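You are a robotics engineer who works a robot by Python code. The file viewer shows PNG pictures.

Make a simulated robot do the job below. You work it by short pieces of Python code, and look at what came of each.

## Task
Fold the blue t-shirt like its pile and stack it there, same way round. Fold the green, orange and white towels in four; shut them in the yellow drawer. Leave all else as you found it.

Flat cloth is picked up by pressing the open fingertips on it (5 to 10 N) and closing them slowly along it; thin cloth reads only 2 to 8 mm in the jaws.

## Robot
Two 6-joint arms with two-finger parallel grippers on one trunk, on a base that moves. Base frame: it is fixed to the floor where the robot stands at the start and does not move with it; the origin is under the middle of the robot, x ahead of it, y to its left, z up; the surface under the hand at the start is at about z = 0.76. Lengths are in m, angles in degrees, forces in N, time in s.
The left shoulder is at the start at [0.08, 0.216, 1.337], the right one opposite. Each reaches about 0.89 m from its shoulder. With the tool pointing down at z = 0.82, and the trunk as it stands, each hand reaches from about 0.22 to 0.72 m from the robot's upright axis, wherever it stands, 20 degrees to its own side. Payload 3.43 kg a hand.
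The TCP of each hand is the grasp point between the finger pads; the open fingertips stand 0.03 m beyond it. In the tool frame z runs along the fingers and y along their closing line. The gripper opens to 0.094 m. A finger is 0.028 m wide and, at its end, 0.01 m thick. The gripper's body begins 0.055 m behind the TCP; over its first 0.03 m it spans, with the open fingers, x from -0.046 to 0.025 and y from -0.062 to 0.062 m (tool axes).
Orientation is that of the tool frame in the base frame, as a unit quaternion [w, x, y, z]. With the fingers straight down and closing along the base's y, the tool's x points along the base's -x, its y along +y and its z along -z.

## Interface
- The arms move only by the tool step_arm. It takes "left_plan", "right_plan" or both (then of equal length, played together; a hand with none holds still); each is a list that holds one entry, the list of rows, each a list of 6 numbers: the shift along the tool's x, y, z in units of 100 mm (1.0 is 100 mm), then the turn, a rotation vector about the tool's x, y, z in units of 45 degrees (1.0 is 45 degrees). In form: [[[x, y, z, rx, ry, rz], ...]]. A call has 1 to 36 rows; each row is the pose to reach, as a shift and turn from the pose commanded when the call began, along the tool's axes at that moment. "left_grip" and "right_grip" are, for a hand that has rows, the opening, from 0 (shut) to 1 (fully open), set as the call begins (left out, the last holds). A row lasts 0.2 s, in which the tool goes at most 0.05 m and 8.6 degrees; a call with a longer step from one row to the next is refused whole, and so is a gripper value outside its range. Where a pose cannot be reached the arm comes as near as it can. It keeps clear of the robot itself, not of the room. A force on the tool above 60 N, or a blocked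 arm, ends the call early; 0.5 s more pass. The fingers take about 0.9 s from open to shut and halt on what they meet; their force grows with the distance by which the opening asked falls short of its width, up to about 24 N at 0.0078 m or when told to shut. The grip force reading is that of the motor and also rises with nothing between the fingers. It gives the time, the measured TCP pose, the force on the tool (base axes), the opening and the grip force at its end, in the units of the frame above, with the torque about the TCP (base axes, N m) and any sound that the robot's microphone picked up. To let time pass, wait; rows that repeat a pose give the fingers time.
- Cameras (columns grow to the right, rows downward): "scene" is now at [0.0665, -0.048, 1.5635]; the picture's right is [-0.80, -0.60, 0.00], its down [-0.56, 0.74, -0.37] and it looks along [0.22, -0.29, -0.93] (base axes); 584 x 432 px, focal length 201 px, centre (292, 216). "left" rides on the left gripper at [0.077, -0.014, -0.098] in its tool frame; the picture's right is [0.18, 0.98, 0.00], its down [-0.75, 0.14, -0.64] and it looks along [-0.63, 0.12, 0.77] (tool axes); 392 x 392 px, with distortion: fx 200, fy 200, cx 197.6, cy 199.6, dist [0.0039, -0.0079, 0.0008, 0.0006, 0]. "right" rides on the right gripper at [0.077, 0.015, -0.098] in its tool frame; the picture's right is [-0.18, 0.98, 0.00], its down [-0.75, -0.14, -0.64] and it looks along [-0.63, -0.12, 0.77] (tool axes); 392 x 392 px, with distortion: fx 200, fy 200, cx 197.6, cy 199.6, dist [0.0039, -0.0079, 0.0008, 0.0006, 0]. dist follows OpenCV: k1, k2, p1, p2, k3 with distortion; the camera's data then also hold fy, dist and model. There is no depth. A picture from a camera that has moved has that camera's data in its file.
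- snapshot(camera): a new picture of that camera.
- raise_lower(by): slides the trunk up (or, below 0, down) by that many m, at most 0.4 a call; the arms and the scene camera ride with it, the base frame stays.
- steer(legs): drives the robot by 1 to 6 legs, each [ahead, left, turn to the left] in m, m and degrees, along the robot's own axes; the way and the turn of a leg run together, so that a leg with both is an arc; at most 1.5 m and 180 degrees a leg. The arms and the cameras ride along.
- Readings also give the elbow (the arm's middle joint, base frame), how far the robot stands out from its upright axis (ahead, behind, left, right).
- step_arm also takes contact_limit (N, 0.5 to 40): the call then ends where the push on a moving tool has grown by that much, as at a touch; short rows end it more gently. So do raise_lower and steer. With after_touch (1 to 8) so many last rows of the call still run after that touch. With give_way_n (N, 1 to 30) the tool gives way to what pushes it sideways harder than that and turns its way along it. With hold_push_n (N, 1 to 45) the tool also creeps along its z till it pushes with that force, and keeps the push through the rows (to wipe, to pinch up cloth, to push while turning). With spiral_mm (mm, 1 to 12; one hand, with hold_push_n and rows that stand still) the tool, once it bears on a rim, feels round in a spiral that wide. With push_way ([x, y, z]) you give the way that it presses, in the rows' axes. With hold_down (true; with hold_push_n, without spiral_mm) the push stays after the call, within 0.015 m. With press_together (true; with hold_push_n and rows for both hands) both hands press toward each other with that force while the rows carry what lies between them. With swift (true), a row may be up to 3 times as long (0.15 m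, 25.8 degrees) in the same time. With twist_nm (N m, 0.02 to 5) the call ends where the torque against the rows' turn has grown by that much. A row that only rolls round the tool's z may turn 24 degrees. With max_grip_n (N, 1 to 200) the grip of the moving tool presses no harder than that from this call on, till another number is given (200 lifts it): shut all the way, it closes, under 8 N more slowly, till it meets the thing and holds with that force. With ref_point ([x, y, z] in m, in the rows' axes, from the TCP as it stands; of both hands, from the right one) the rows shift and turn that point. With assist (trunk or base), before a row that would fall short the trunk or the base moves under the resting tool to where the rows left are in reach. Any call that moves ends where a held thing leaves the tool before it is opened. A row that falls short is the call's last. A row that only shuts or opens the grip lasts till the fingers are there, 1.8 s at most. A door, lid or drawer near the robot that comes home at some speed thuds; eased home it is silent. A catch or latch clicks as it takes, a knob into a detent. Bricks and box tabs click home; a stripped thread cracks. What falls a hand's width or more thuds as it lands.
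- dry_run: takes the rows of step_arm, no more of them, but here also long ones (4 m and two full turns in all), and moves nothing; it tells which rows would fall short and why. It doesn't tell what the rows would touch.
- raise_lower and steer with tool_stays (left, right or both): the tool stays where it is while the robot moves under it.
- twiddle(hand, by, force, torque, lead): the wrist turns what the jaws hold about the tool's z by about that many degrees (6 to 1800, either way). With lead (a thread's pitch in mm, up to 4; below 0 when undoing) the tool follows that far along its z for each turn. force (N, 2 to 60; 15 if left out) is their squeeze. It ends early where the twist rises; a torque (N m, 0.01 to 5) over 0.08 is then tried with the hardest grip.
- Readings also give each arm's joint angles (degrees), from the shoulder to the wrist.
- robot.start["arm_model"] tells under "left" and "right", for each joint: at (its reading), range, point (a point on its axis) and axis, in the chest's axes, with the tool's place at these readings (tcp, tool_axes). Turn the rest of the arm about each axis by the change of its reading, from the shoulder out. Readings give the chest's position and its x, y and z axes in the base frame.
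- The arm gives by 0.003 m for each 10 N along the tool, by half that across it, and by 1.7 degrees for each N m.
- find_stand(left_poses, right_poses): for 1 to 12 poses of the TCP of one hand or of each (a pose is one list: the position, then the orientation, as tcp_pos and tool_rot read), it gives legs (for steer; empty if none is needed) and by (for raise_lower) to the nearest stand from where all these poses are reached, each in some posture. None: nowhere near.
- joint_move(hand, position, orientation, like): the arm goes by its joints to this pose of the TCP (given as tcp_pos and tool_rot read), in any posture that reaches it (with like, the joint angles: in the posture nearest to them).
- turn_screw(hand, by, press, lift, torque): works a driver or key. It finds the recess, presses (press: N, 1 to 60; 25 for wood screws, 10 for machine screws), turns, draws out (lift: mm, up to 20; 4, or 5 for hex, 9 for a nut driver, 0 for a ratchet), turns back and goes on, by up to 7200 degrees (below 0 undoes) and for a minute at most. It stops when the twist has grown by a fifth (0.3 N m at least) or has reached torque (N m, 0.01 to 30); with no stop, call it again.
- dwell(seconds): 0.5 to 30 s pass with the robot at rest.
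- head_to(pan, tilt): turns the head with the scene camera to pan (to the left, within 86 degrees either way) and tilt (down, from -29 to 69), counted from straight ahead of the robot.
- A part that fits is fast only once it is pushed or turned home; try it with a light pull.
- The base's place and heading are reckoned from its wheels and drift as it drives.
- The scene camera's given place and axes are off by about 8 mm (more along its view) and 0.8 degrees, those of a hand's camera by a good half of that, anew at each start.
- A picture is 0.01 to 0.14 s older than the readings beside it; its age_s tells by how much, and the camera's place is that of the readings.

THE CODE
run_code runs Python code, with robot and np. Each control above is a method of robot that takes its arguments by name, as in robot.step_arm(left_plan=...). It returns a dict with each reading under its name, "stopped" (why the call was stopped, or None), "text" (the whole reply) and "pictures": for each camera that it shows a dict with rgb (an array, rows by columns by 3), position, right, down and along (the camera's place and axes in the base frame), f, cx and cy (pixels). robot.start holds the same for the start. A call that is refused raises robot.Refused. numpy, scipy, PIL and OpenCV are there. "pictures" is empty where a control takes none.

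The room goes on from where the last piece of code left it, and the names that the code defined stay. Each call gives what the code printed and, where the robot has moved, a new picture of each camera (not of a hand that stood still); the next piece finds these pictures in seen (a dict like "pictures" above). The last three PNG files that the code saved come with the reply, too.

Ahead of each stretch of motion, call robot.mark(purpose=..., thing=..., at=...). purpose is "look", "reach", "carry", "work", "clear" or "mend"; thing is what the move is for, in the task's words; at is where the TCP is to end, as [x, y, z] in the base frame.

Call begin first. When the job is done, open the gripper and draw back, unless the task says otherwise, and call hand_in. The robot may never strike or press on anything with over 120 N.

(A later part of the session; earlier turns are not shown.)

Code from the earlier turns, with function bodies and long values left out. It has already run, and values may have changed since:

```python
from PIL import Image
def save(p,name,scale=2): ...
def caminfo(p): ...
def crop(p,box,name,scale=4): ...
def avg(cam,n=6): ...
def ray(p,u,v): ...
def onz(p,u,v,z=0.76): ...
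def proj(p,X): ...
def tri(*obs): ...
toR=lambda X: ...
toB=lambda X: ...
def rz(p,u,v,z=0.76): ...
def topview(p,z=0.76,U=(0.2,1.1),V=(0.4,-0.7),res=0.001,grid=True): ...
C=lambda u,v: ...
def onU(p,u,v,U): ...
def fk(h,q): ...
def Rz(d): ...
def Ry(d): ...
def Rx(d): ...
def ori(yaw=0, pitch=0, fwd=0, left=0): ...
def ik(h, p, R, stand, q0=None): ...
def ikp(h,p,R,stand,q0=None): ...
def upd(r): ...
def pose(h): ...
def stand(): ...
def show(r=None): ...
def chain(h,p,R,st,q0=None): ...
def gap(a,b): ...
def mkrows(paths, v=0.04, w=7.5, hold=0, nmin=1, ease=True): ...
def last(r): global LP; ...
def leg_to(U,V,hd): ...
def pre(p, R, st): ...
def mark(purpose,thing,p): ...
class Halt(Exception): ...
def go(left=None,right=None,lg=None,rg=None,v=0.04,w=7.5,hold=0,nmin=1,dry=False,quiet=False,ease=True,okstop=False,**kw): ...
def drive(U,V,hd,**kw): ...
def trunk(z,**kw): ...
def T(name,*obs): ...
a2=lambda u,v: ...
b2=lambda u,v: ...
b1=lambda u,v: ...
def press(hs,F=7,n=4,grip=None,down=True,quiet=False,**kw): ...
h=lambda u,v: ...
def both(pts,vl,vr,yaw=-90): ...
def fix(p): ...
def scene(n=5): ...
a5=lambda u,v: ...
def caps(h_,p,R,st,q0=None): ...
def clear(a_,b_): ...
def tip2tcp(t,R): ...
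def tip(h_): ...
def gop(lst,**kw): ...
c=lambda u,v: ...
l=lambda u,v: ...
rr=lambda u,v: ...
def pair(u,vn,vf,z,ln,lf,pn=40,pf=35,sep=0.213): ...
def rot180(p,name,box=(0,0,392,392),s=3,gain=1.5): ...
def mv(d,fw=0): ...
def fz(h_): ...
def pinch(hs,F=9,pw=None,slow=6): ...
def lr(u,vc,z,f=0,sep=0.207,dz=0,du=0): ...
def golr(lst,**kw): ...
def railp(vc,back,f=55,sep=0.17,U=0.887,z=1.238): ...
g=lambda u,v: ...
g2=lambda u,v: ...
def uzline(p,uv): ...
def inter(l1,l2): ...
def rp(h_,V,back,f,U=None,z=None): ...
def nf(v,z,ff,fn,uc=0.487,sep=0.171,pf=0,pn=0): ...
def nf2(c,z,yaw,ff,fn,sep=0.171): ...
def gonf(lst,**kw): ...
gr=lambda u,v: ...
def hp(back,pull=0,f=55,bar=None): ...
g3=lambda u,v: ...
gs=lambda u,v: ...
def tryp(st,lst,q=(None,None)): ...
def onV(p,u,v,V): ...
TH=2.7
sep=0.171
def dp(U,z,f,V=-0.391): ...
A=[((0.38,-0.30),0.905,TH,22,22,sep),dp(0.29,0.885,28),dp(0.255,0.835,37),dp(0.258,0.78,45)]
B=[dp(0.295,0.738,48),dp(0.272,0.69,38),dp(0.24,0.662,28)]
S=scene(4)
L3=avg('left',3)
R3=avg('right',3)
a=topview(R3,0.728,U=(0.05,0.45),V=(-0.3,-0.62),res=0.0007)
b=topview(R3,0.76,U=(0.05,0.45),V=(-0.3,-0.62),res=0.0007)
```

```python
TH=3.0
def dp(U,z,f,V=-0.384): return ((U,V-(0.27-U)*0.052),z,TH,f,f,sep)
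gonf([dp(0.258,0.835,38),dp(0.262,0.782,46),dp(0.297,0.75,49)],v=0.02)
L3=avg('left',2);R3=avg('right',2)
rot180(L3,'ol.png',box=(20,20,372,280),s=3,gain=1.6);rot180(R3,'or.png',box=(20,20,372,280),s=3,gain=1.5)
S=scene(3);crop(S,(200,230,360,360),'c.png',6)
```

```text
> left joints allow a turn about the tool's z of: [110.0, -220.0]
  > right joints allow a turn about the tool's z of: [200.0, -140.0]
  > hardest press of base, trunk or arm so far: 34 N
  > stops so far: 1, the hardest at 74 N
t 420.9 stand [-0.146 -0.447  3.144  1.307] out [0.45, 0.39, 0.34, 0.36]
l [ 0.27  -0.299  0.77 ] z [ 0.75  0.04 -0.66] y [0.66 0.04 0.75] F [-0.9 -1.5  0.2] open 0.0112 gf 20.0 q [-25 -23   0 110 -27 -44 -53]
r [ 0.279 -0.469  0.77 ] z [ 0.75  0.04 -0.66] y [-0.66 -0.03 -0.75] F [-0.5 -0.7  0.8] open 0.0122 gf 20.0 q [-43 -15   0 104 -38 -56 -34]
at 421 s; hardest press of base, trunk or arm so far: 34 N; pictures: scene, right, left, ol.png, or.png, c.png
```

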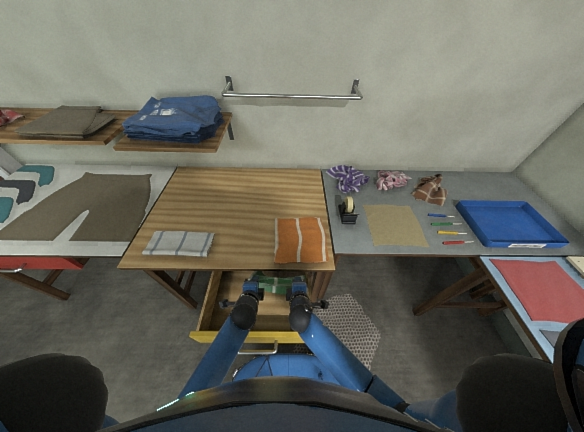

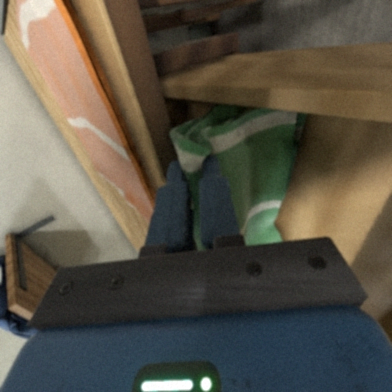

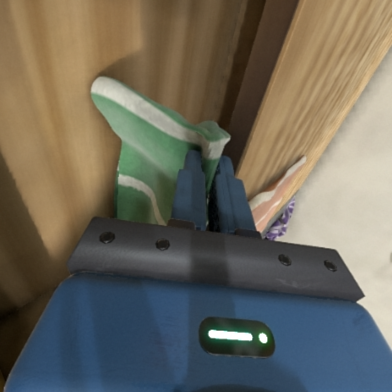

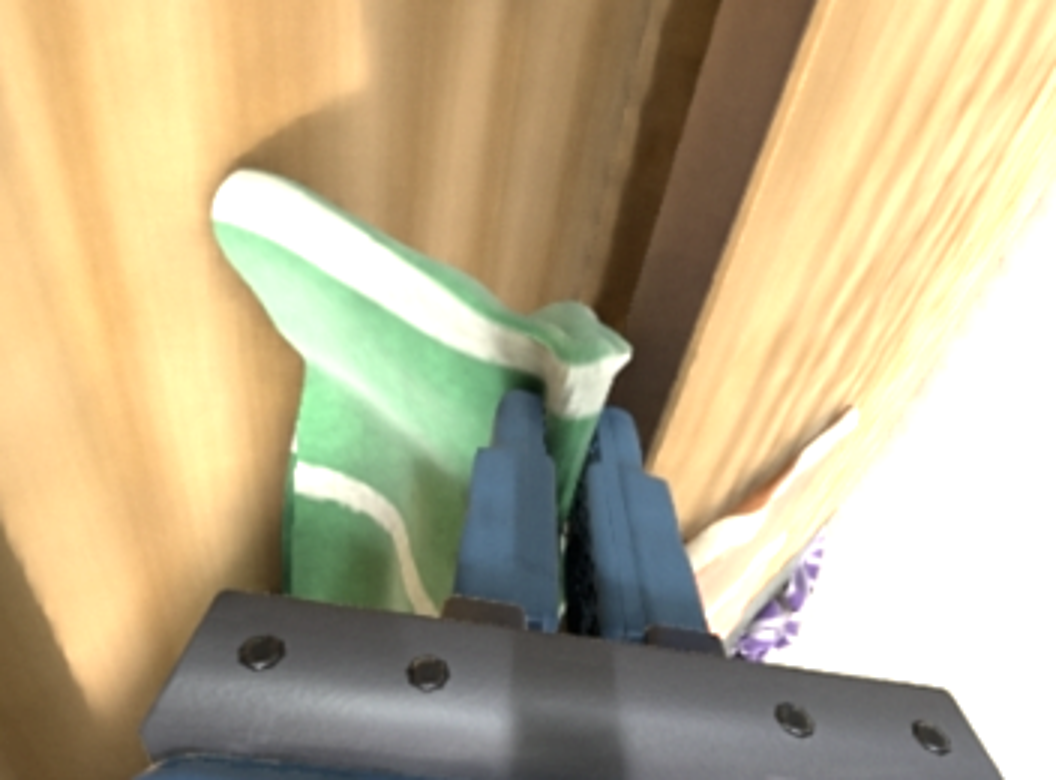

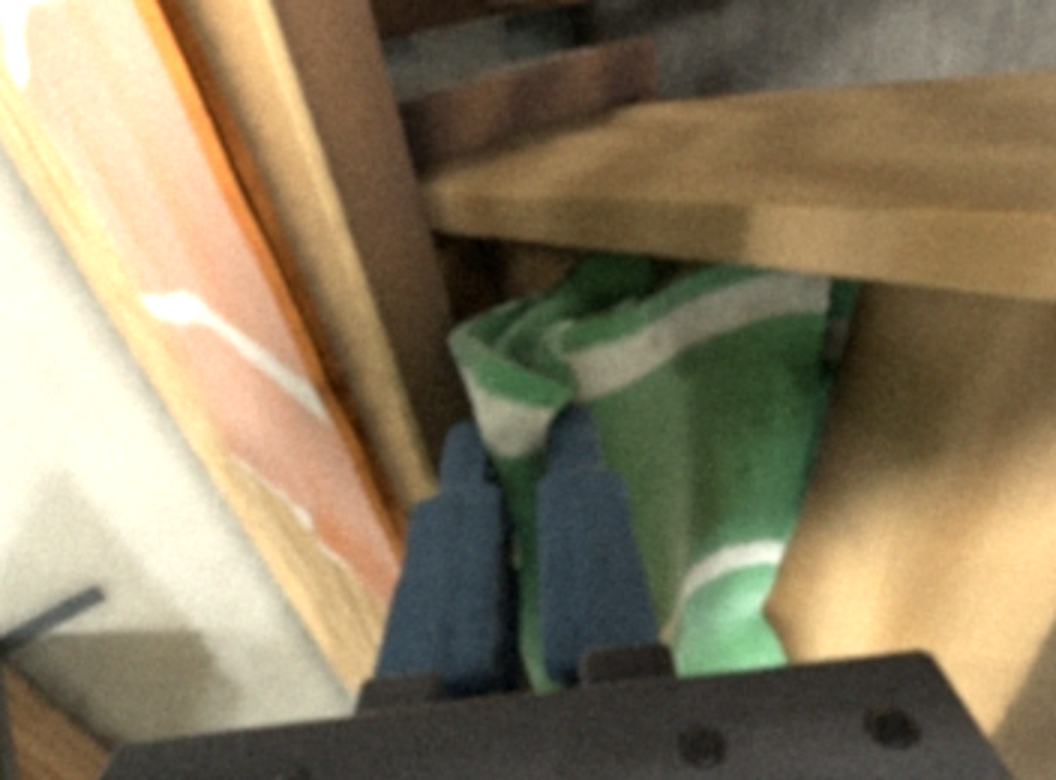

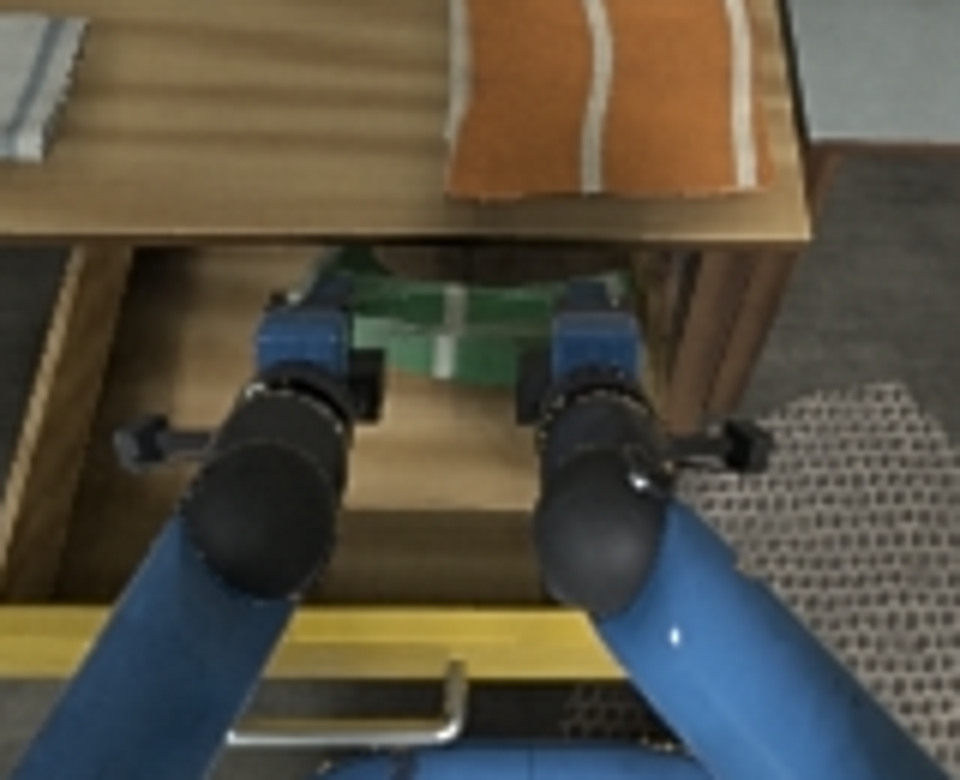

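```python
mark('work','green towel',[0.205,-0.387,0.69])
gonf([dp(0.298,0.735,47),dp(0.27,0.716,39),dp(0.238,0.69,29),dp(0.218,0.664,23)],v=0.012,w=5,contact_limit=8,okstop=True)
L3=avg('left',2);R3=avg('right',2)
rot180(L3,'ol.png',box=(20,20,372,280),s=3,gain=1.6);rot180(R3,'or.png',box=(20,20,372,280),s=3,gain=1.5)
S=scene(3);crop(S,(200,230,360,360),'c.png',6)
```

```text
> left joints allow a turn about the tool's z of: [100.0, -230.0]
  > right joints allow a turn about the tool's z of: [210.0, -130.0]
  > hardest press of base, trunk or arm so far: 34 N
  > stops so far: 1, the hardest at 74 N
t 426.3 stand [-0.146 -0.447  3.144  1.307] out [0.37, 0.39, 0.33, 0.36]
l [ 0.201 -0.302  0.691] z [ 0.4   0.02 -0.92] y [0.92 0.05 0.4 ] F [-1.2 -0.9 -0.2] open 0.0112 gf 20.0 q [-24 -22   0 105 -11 -62 -63]
r [ 0.211 -0.472  0.692] z [ 0.39  0.02 -0.92] y [-0.92 -0.04 -0.39] F [ 0.6 -0.6  2.7] open 0.0122 gf 20.4 q [-43 -14   0  98 -16 -68 -43]
at 426 s; hardest press of base, trunk or arm so far: 34 N; pictures: scene, right, left, ol.png, or.png, c.png
```

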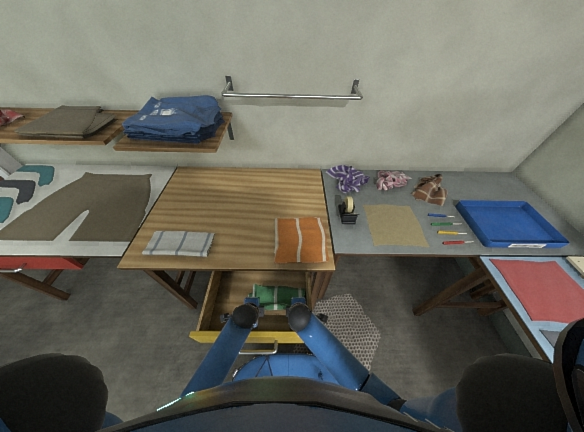

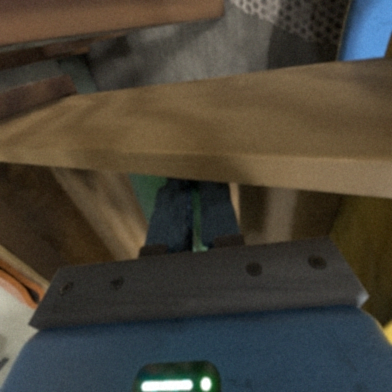

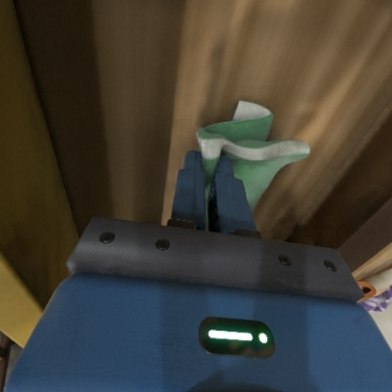

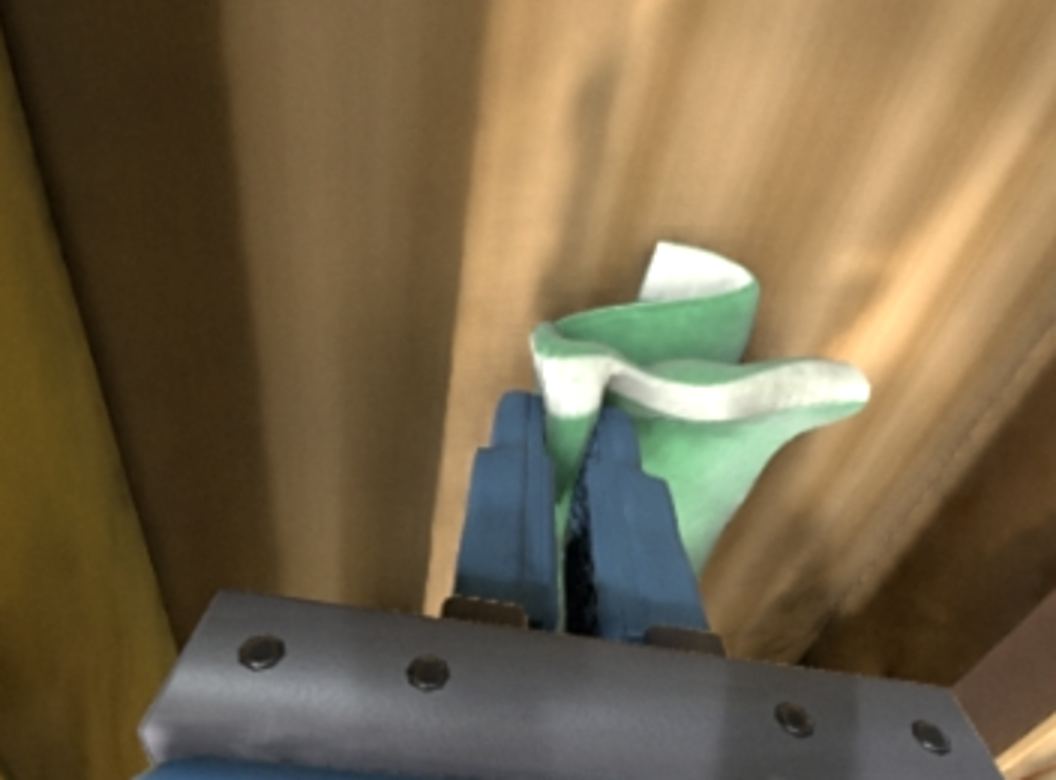

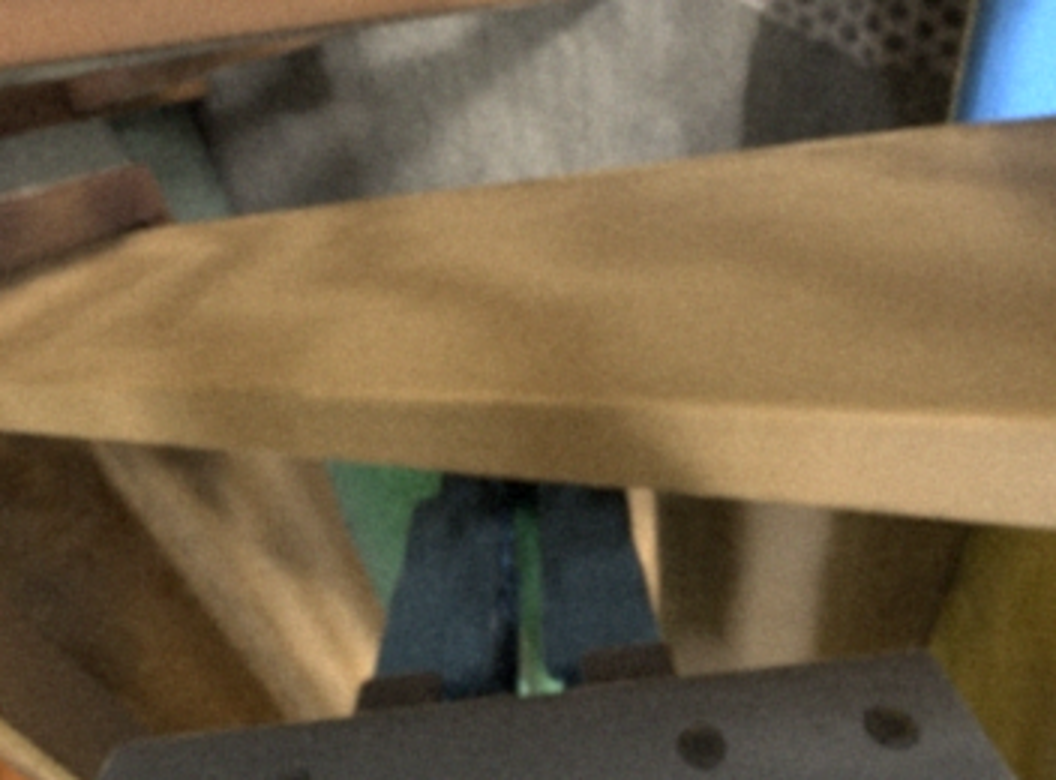

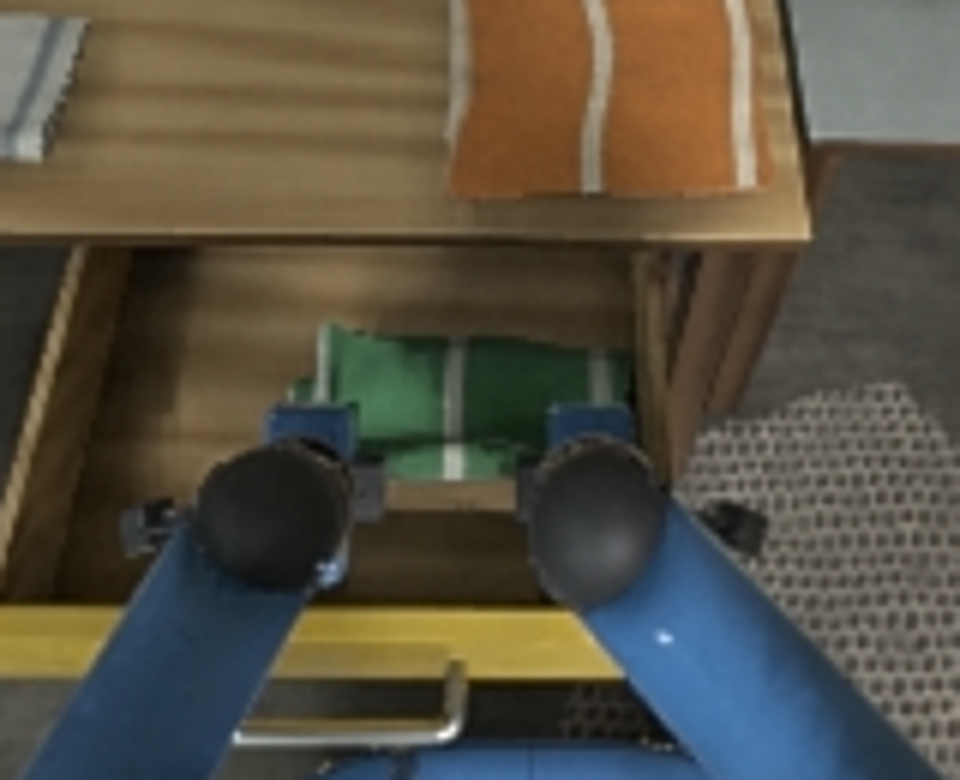

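```python
mark('mend','green towel',[0.148,-0.39,0.70])
gonf([dp(0.195,0.695,12),dp(0.16,0.70,3),dp(0.145,0.675,-1)],v=0.012,w=5,contact_limit=8,okstop=True)
L3=avg('left',2);R3=avg('right',2)
rot180(L3,'ol.png',box=(60,20,392,280),s=3,gain=1.6)
S=scene(3);crop(S,(200,230,360,360),'c.png',6)
```

```text
> left joints allow a turn about the tool's z of: [100.0, -240.0]
  > right joints allow a turn about the tool's z of: [220.0, -120.0]
  > hardest press of base, trunk or arm so far: 34 N
  > stops so far: 1, the hardest at 74 N
t 431.0 stand [-0.146 -0.447  3.144  1.307] out [0.34, 0.39, 0.33, 0.36]
l [ 0.141 -0.305  0.705] z [-0.02 -0.   -1.  ] y [ 1.    0.05 -0.02] F [-0.9 -0.7  1.4] open 0.0112 gf 20.2 q [-21 -19   0 108   0 -91 -69]
r [ 0.15  -0.476  0.704] z [-0.02 -0.   -1.  ] y [-1.   -0.05  0.02] F [1.  0.2 1.2] open 0.0122 gf 20.6 q [-39 -12   0 102   1 -91 -51]
at 431 s; hardest press of base, trunk or arm so far: 34 N; pictures: scene, right, left, ol.png, c.png
```

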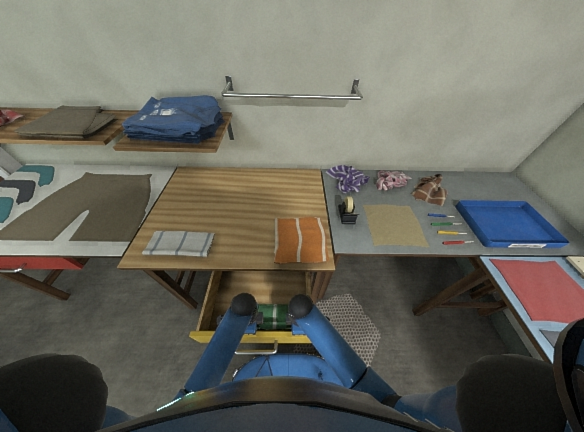

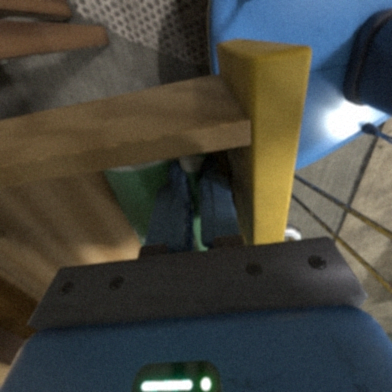

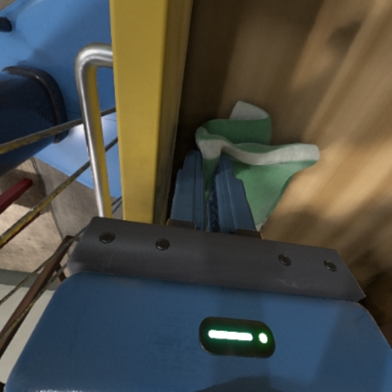

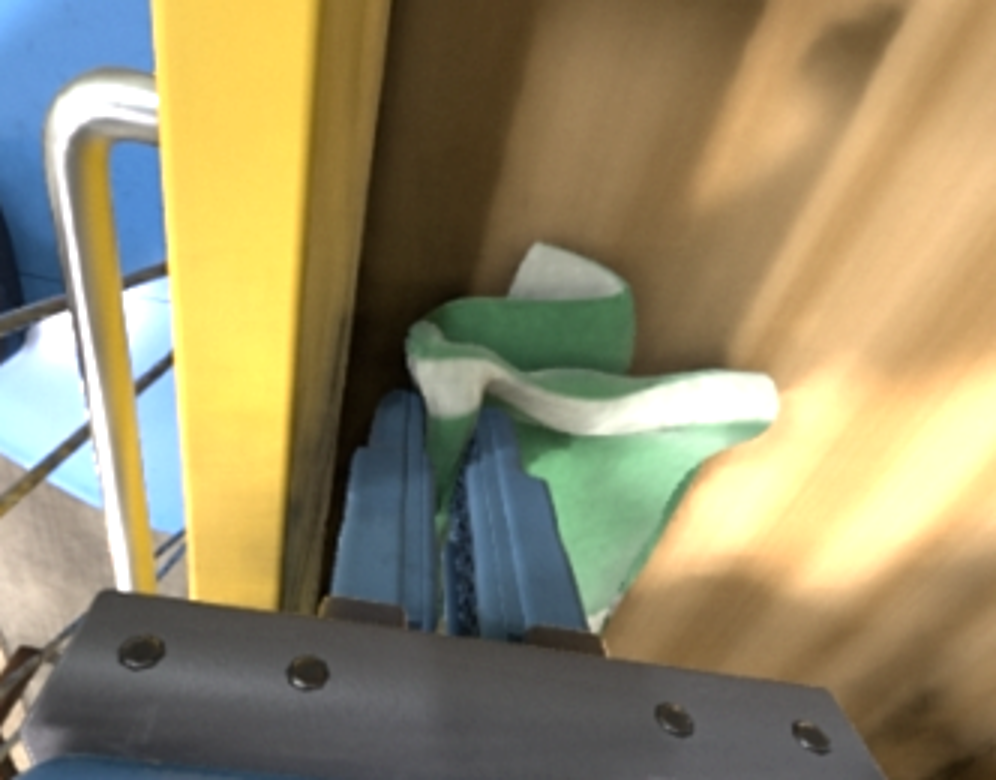

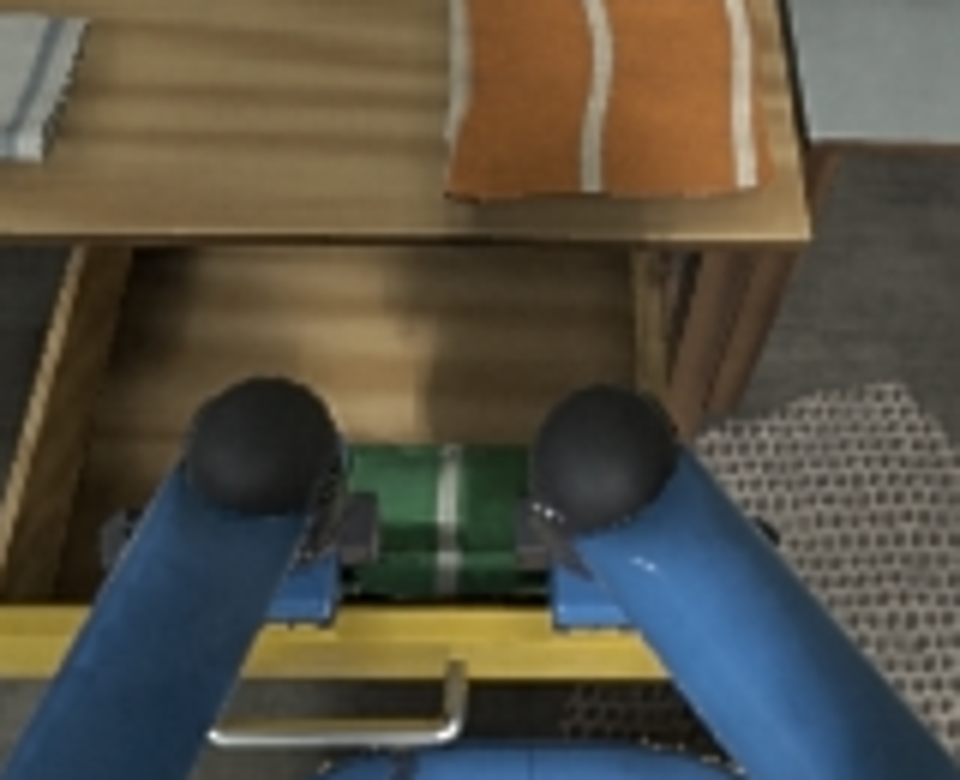

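```python
mark('mend','green towel',[0.345,-0.38,0.915])
gonf([dp(0.18,0.765,12),dp(0.265,0.875,34),dp(0.365,0.895,48)],v=0.025)
L3=avg('left',2);R3=avg('right',2)
rot180(L3,'ol.png',box=(20,20,372,280),s=3,gain=1.4);rot180(R3,'or.png',box=(20,20,372,280),s=3,gain=1.3)
S=scene(3);crop(S,(200,200,360,330),'c.png',6)
```

```text
> left joints allow a turn about the tool's z of: [90.0, -240.0]
  > right joints allow a turn about the tool's z of: [230.0, -110.0]
  > hardest press of base, trunk or arm so far: 34 N
  > stops so far: 1, the hardest at 74 N
t 434.2 stand [-0.146 -0.447  3.144  1.307] out [0.52, 0.39, 0.33, 0.36]
l [ 0.339 -0.296  0.915] z [ 0.74  0.04 -0.67] y [0.67 0.03 0.74] F [-2.1 -2.4  0.3] open 0.0109 gf 19.1 q [-19 -10   0 127 -15 -71 -73]
r [ 0.348 -0.467  0.914] z [ 0.74  0.04 -0.67] y [-0.67 -0.03 -0.74] F [-0.3 -1.   1.5] open 0.012 gf 19.5 q [-34  -4   0 121 -24 -75 -58]
at 435 s; hardest press of base, trunk or arm so far: 34 N; pictures: scene, right, left, ol.png, or.png, c.png
```

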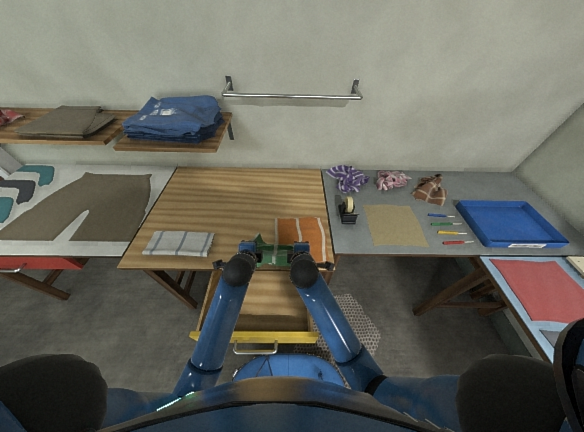

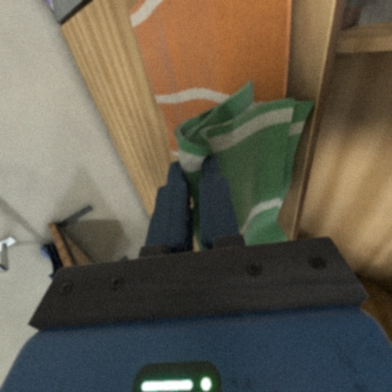

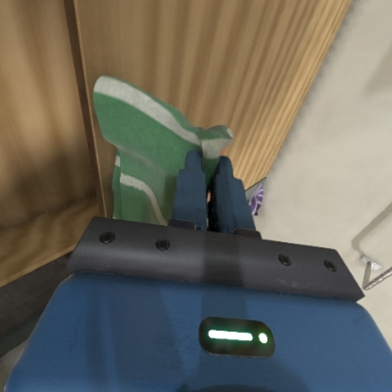

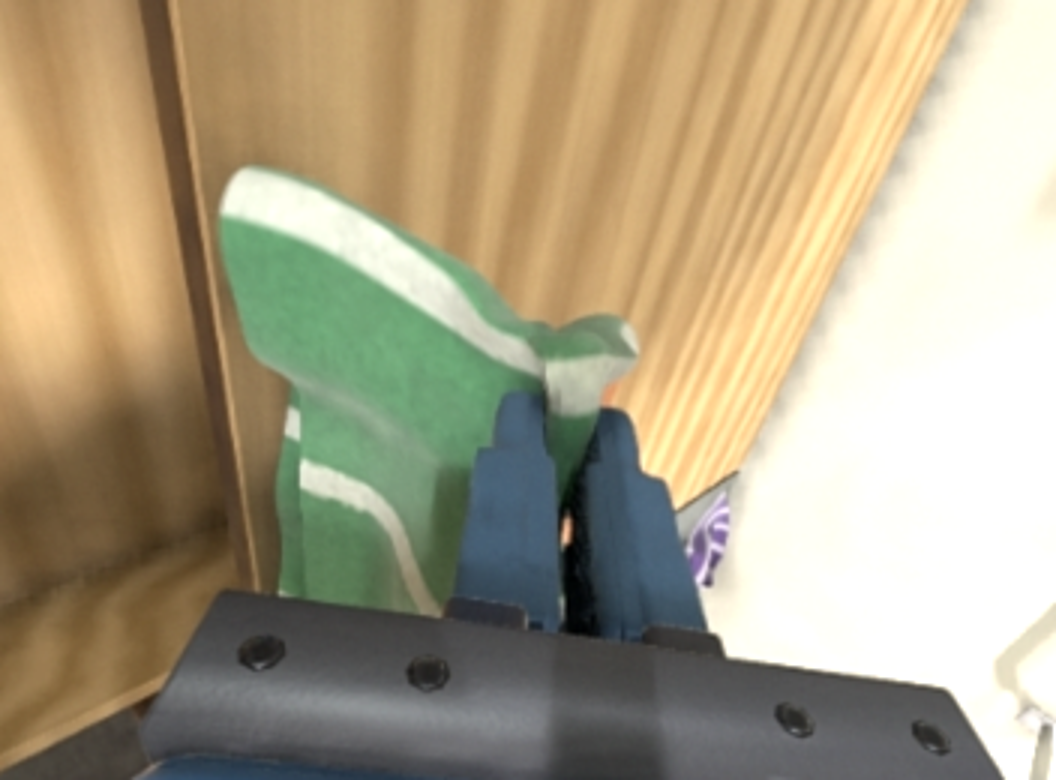

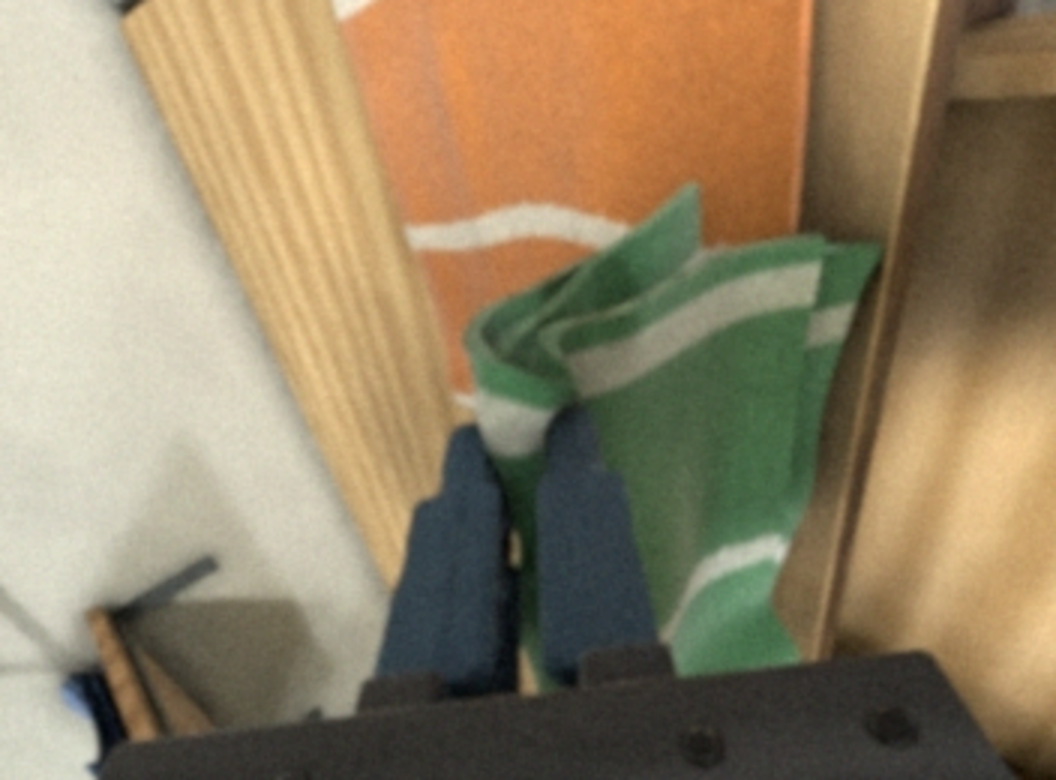

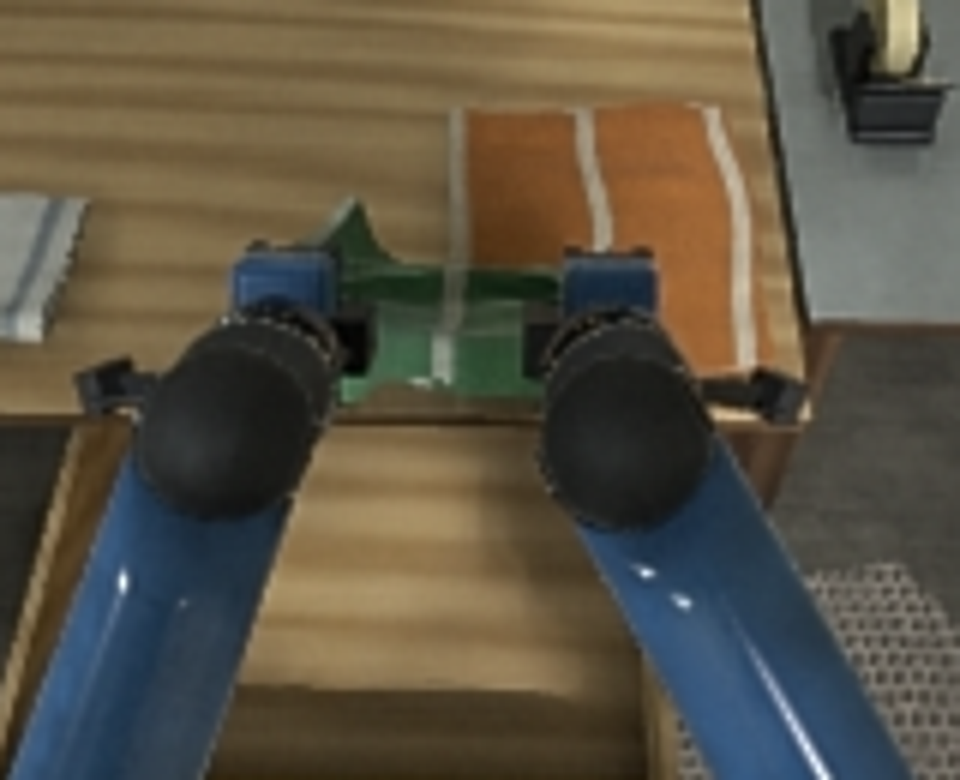

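```python
mark('work','green towel',[0.285,-0.385,0.70])
gonf([dp(0.40,0.912,48),dp(0.44,0.905,48),dp(0.395,0.872,48),dp(0.345,0.828,48),dp(0.312,0.782,47)],v=0.016)
L3=avg('left',2);rot180(L3,'ol0.png',box=(20,20,372,280),s=2,gain=1.4)
gonf([dp(0.30,0.715,44),dp(0.298,0.678,35),dp(0.285,0.662,27)],v=0.012,w=5,contact_limit=8,okstop=True)
L3=avg('left',2);R3=avg('right',2)
rot180(L3,'ol.png',box=(20,20,372,280),s=3,gain=1.6)
S=scene(3);crop(S,(200,230,360,360),'c.png',6)
```

```text
> left joints allow a turn about the tool's z of: [110.0, -230.0]
  > right joints allow a turn about the tool's z of: [210.0, -130.0]
  > hardest press of base, trunk or arm so far: 34 N
  > stops so far: 1, the hardest at 74 N
t 439.1 stand [-0.146 -0.447  3.144  1.307] out [0.46, 0.39, 0.33, 0.36]
l [ 0.286 -0.297  0.802] z [ 0.74  0.03 -0.68] y [0.68 0.03 0.74] F [-0.5 -2.9  1.8] open 0.0109 gf 19.7 q [-22 -21   0 115 -21 -51 -62]
r [ 0.295 -0.468  0.803] z [ 0.73  0.04 -0.68] y [-0.68 -0.03 -0.73] F [1.8 0.1 3.7] open 0.0118 gf 19.4 q [-40 -14   0 109 -32 -61 -42]
  > left joints allow a turn about the tool's z of: [100.0, -240.0]
  > right joints allow a turn about the tool's z of: [220.0, -120.0]
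  > hardest press of base, trunk or arm so far: 34 N
  > stops so far: 1, the hardest at 74 N
t 445.1 stand [-0.146 -0.447  3.144  1.307] out [0.44, 0.39, 0.33, 0.36]
l [ 0.266 -0.298  0.69 ] z [ 0.45  0.03 -0.89] y [0.89 0.05 0.45] F [-0.9 -0.5  1.3] open 0.0109 gf 18.7 q [-19 -14   0  97 -11 -59 -67]
r [ 0.275 -0.47   0.689] z [ 0.45  0.02 -0.89] y [-0.89 -0.05 -0.45] F [0.5 1.  1.9] open 0.012 gf 20.2 q [-36  -8   0  91 -17 -62 -49]
at 445 s; hardest press of base, trunk or arm so far: 34 N; pictures: scene, right, left, ol0.png, ol.png, c.png
```

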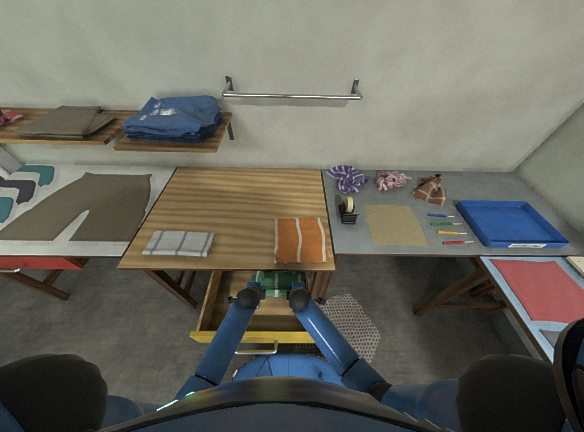

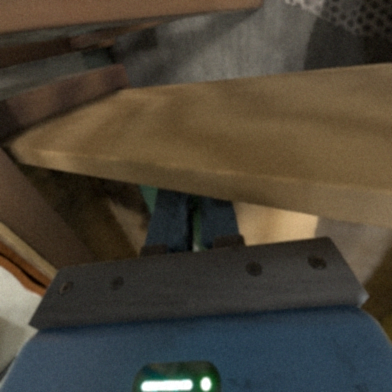

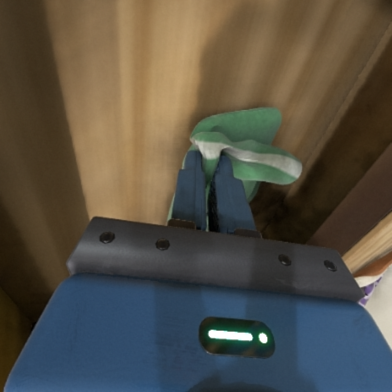

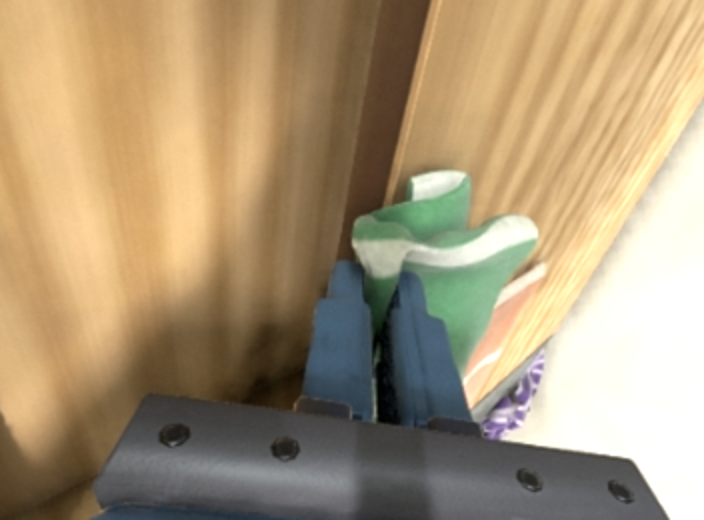

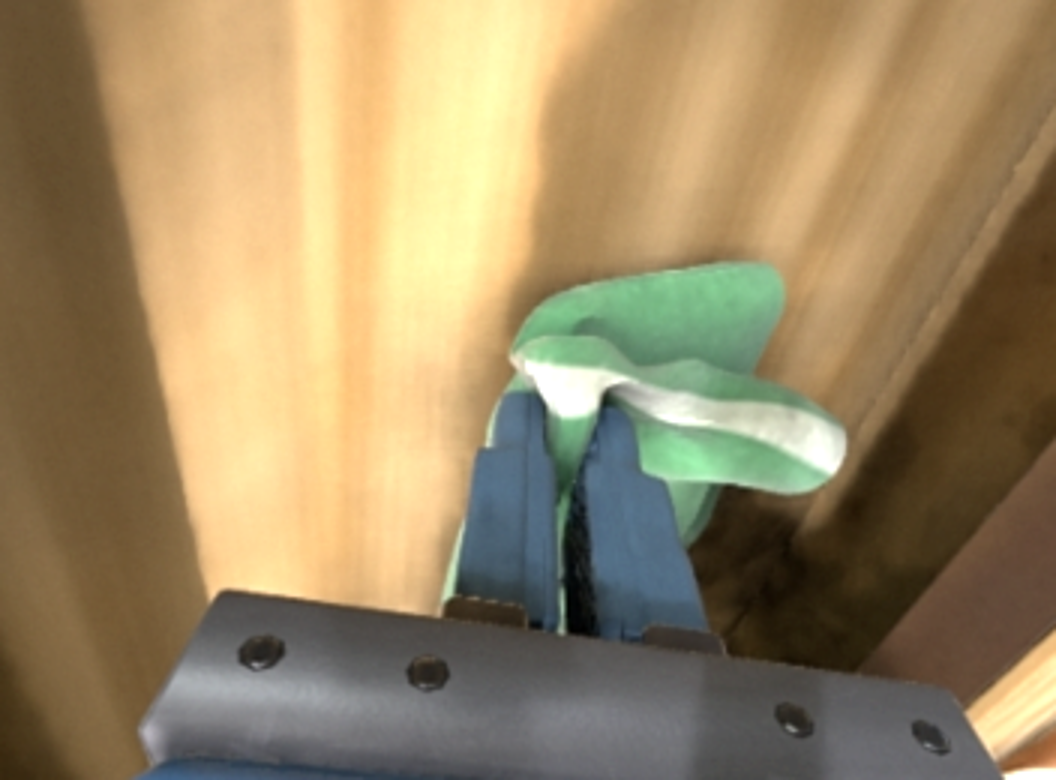

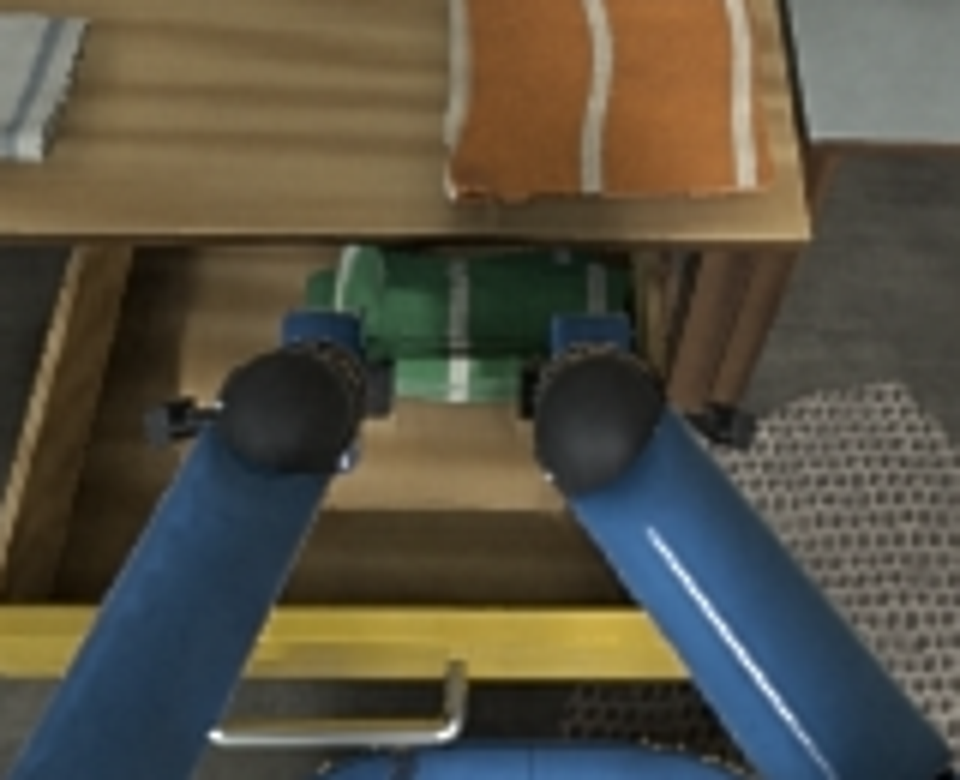

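```python
gl=lambda u,v:(L3,20+u/3,20+v/3); gs=lambda u,v:(S,200+u/6,230+v/6)
print(tip('left'))
T('lower corner',gl(775,272),gs(312,272))
T('upper corner',gl(840,450),gs(352,250))
Image.fromarray(np.clip(topview(S,0.64,U=(0.1,0.45),V=(-0.15,-0.6),res=0.0005)*1.5,0,255).astype(np.uint8)).save('tv.png')
rot180(L3,'ol.png',box=(160,90,320,220),s=6,gain=1.5)
```

```text
[ 0.2796 -0.2974  0.6628]
lower corner [ 0.362 -0.256  0.639] [0.0008, 0.0008]
upper corner [ 0.364 -0.291  0.684] [0.0032, 0.0032]
at 445 s; hardest press of base, trunk or arm so far: 34 N; pictures: tv.png, ol.png
```

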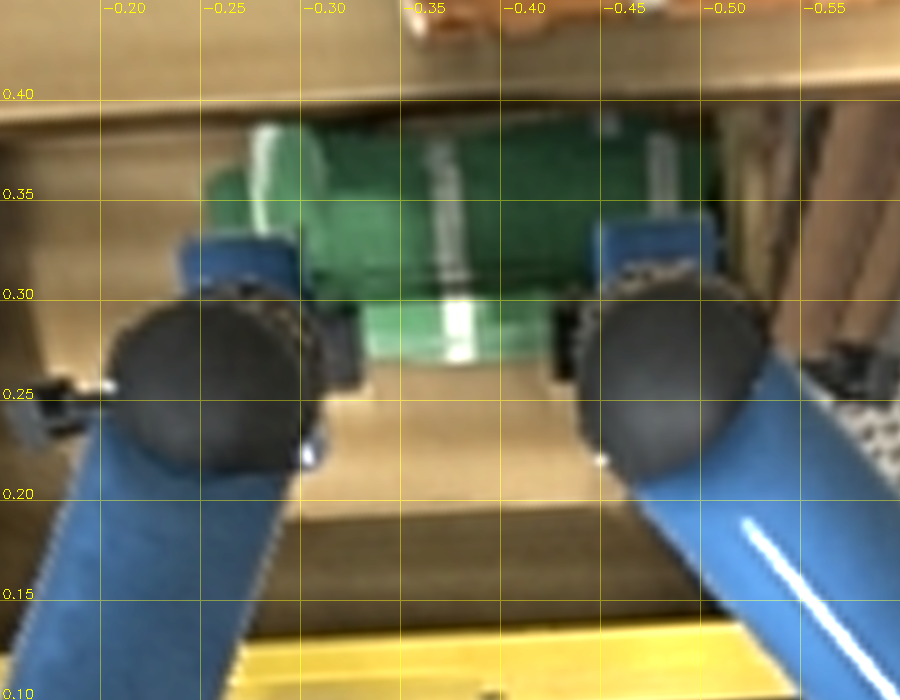

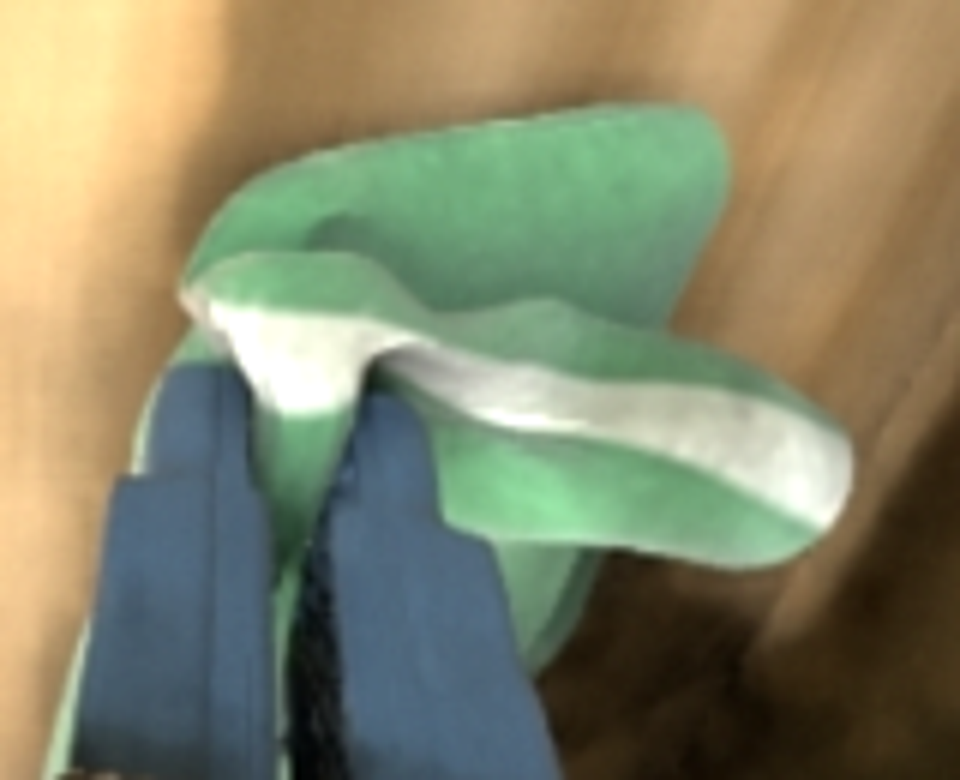

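```python
mark('carry','green towel',[0.165,-0.39,0.695])
gonf([dp(0.22,0.667,13),dp(0.166,0.664,3)],v=0.012,w=5,contact_limit=8,okstop=True)
L3=avg('left',2)
rot180(L3,'ol.png',box=(100,60,360,260),s=4,gain=1.6)
S=scene(3);crop(S,(200,230,360,360),'c.png',6)
```

```text
> left joints allow a turn about the tool's z of: [100.0, -240.0]
  > right joints allow a turn about the tool's z of: [220.0, -120.0]
  > hardest press of base, trunk or arm so far: 34 N
  > stops so far: 1, the hardest at 74 N
t 449.8 stand [-0.146 -0.447  3.144  1.307] out [0.35, 0.39, 0.33, 0.36]
l [ 0.16  -0.304  0.694] z [ 0.05  0.   -1.  ] y [1.   0.05 0.05] F [ 0.3 -0.4  1.1] open 0.0109 gf 19.2 q [-21 -18   0 106  -2 -85 -69]
r [ 0.169 -0.475  0.694] z [ 0.05  0.   -1.  ] y [-1.   -0.05 -0.05] F [2.1 0.3 1.1] open 0.0122 gf 19.9 q [-38 -11   0  99  -1 -86 -51]
at 450 s; hardest press of base, trunk or arm so far: 34 N; pictures: scene, right, left, ol.png, c.png
```

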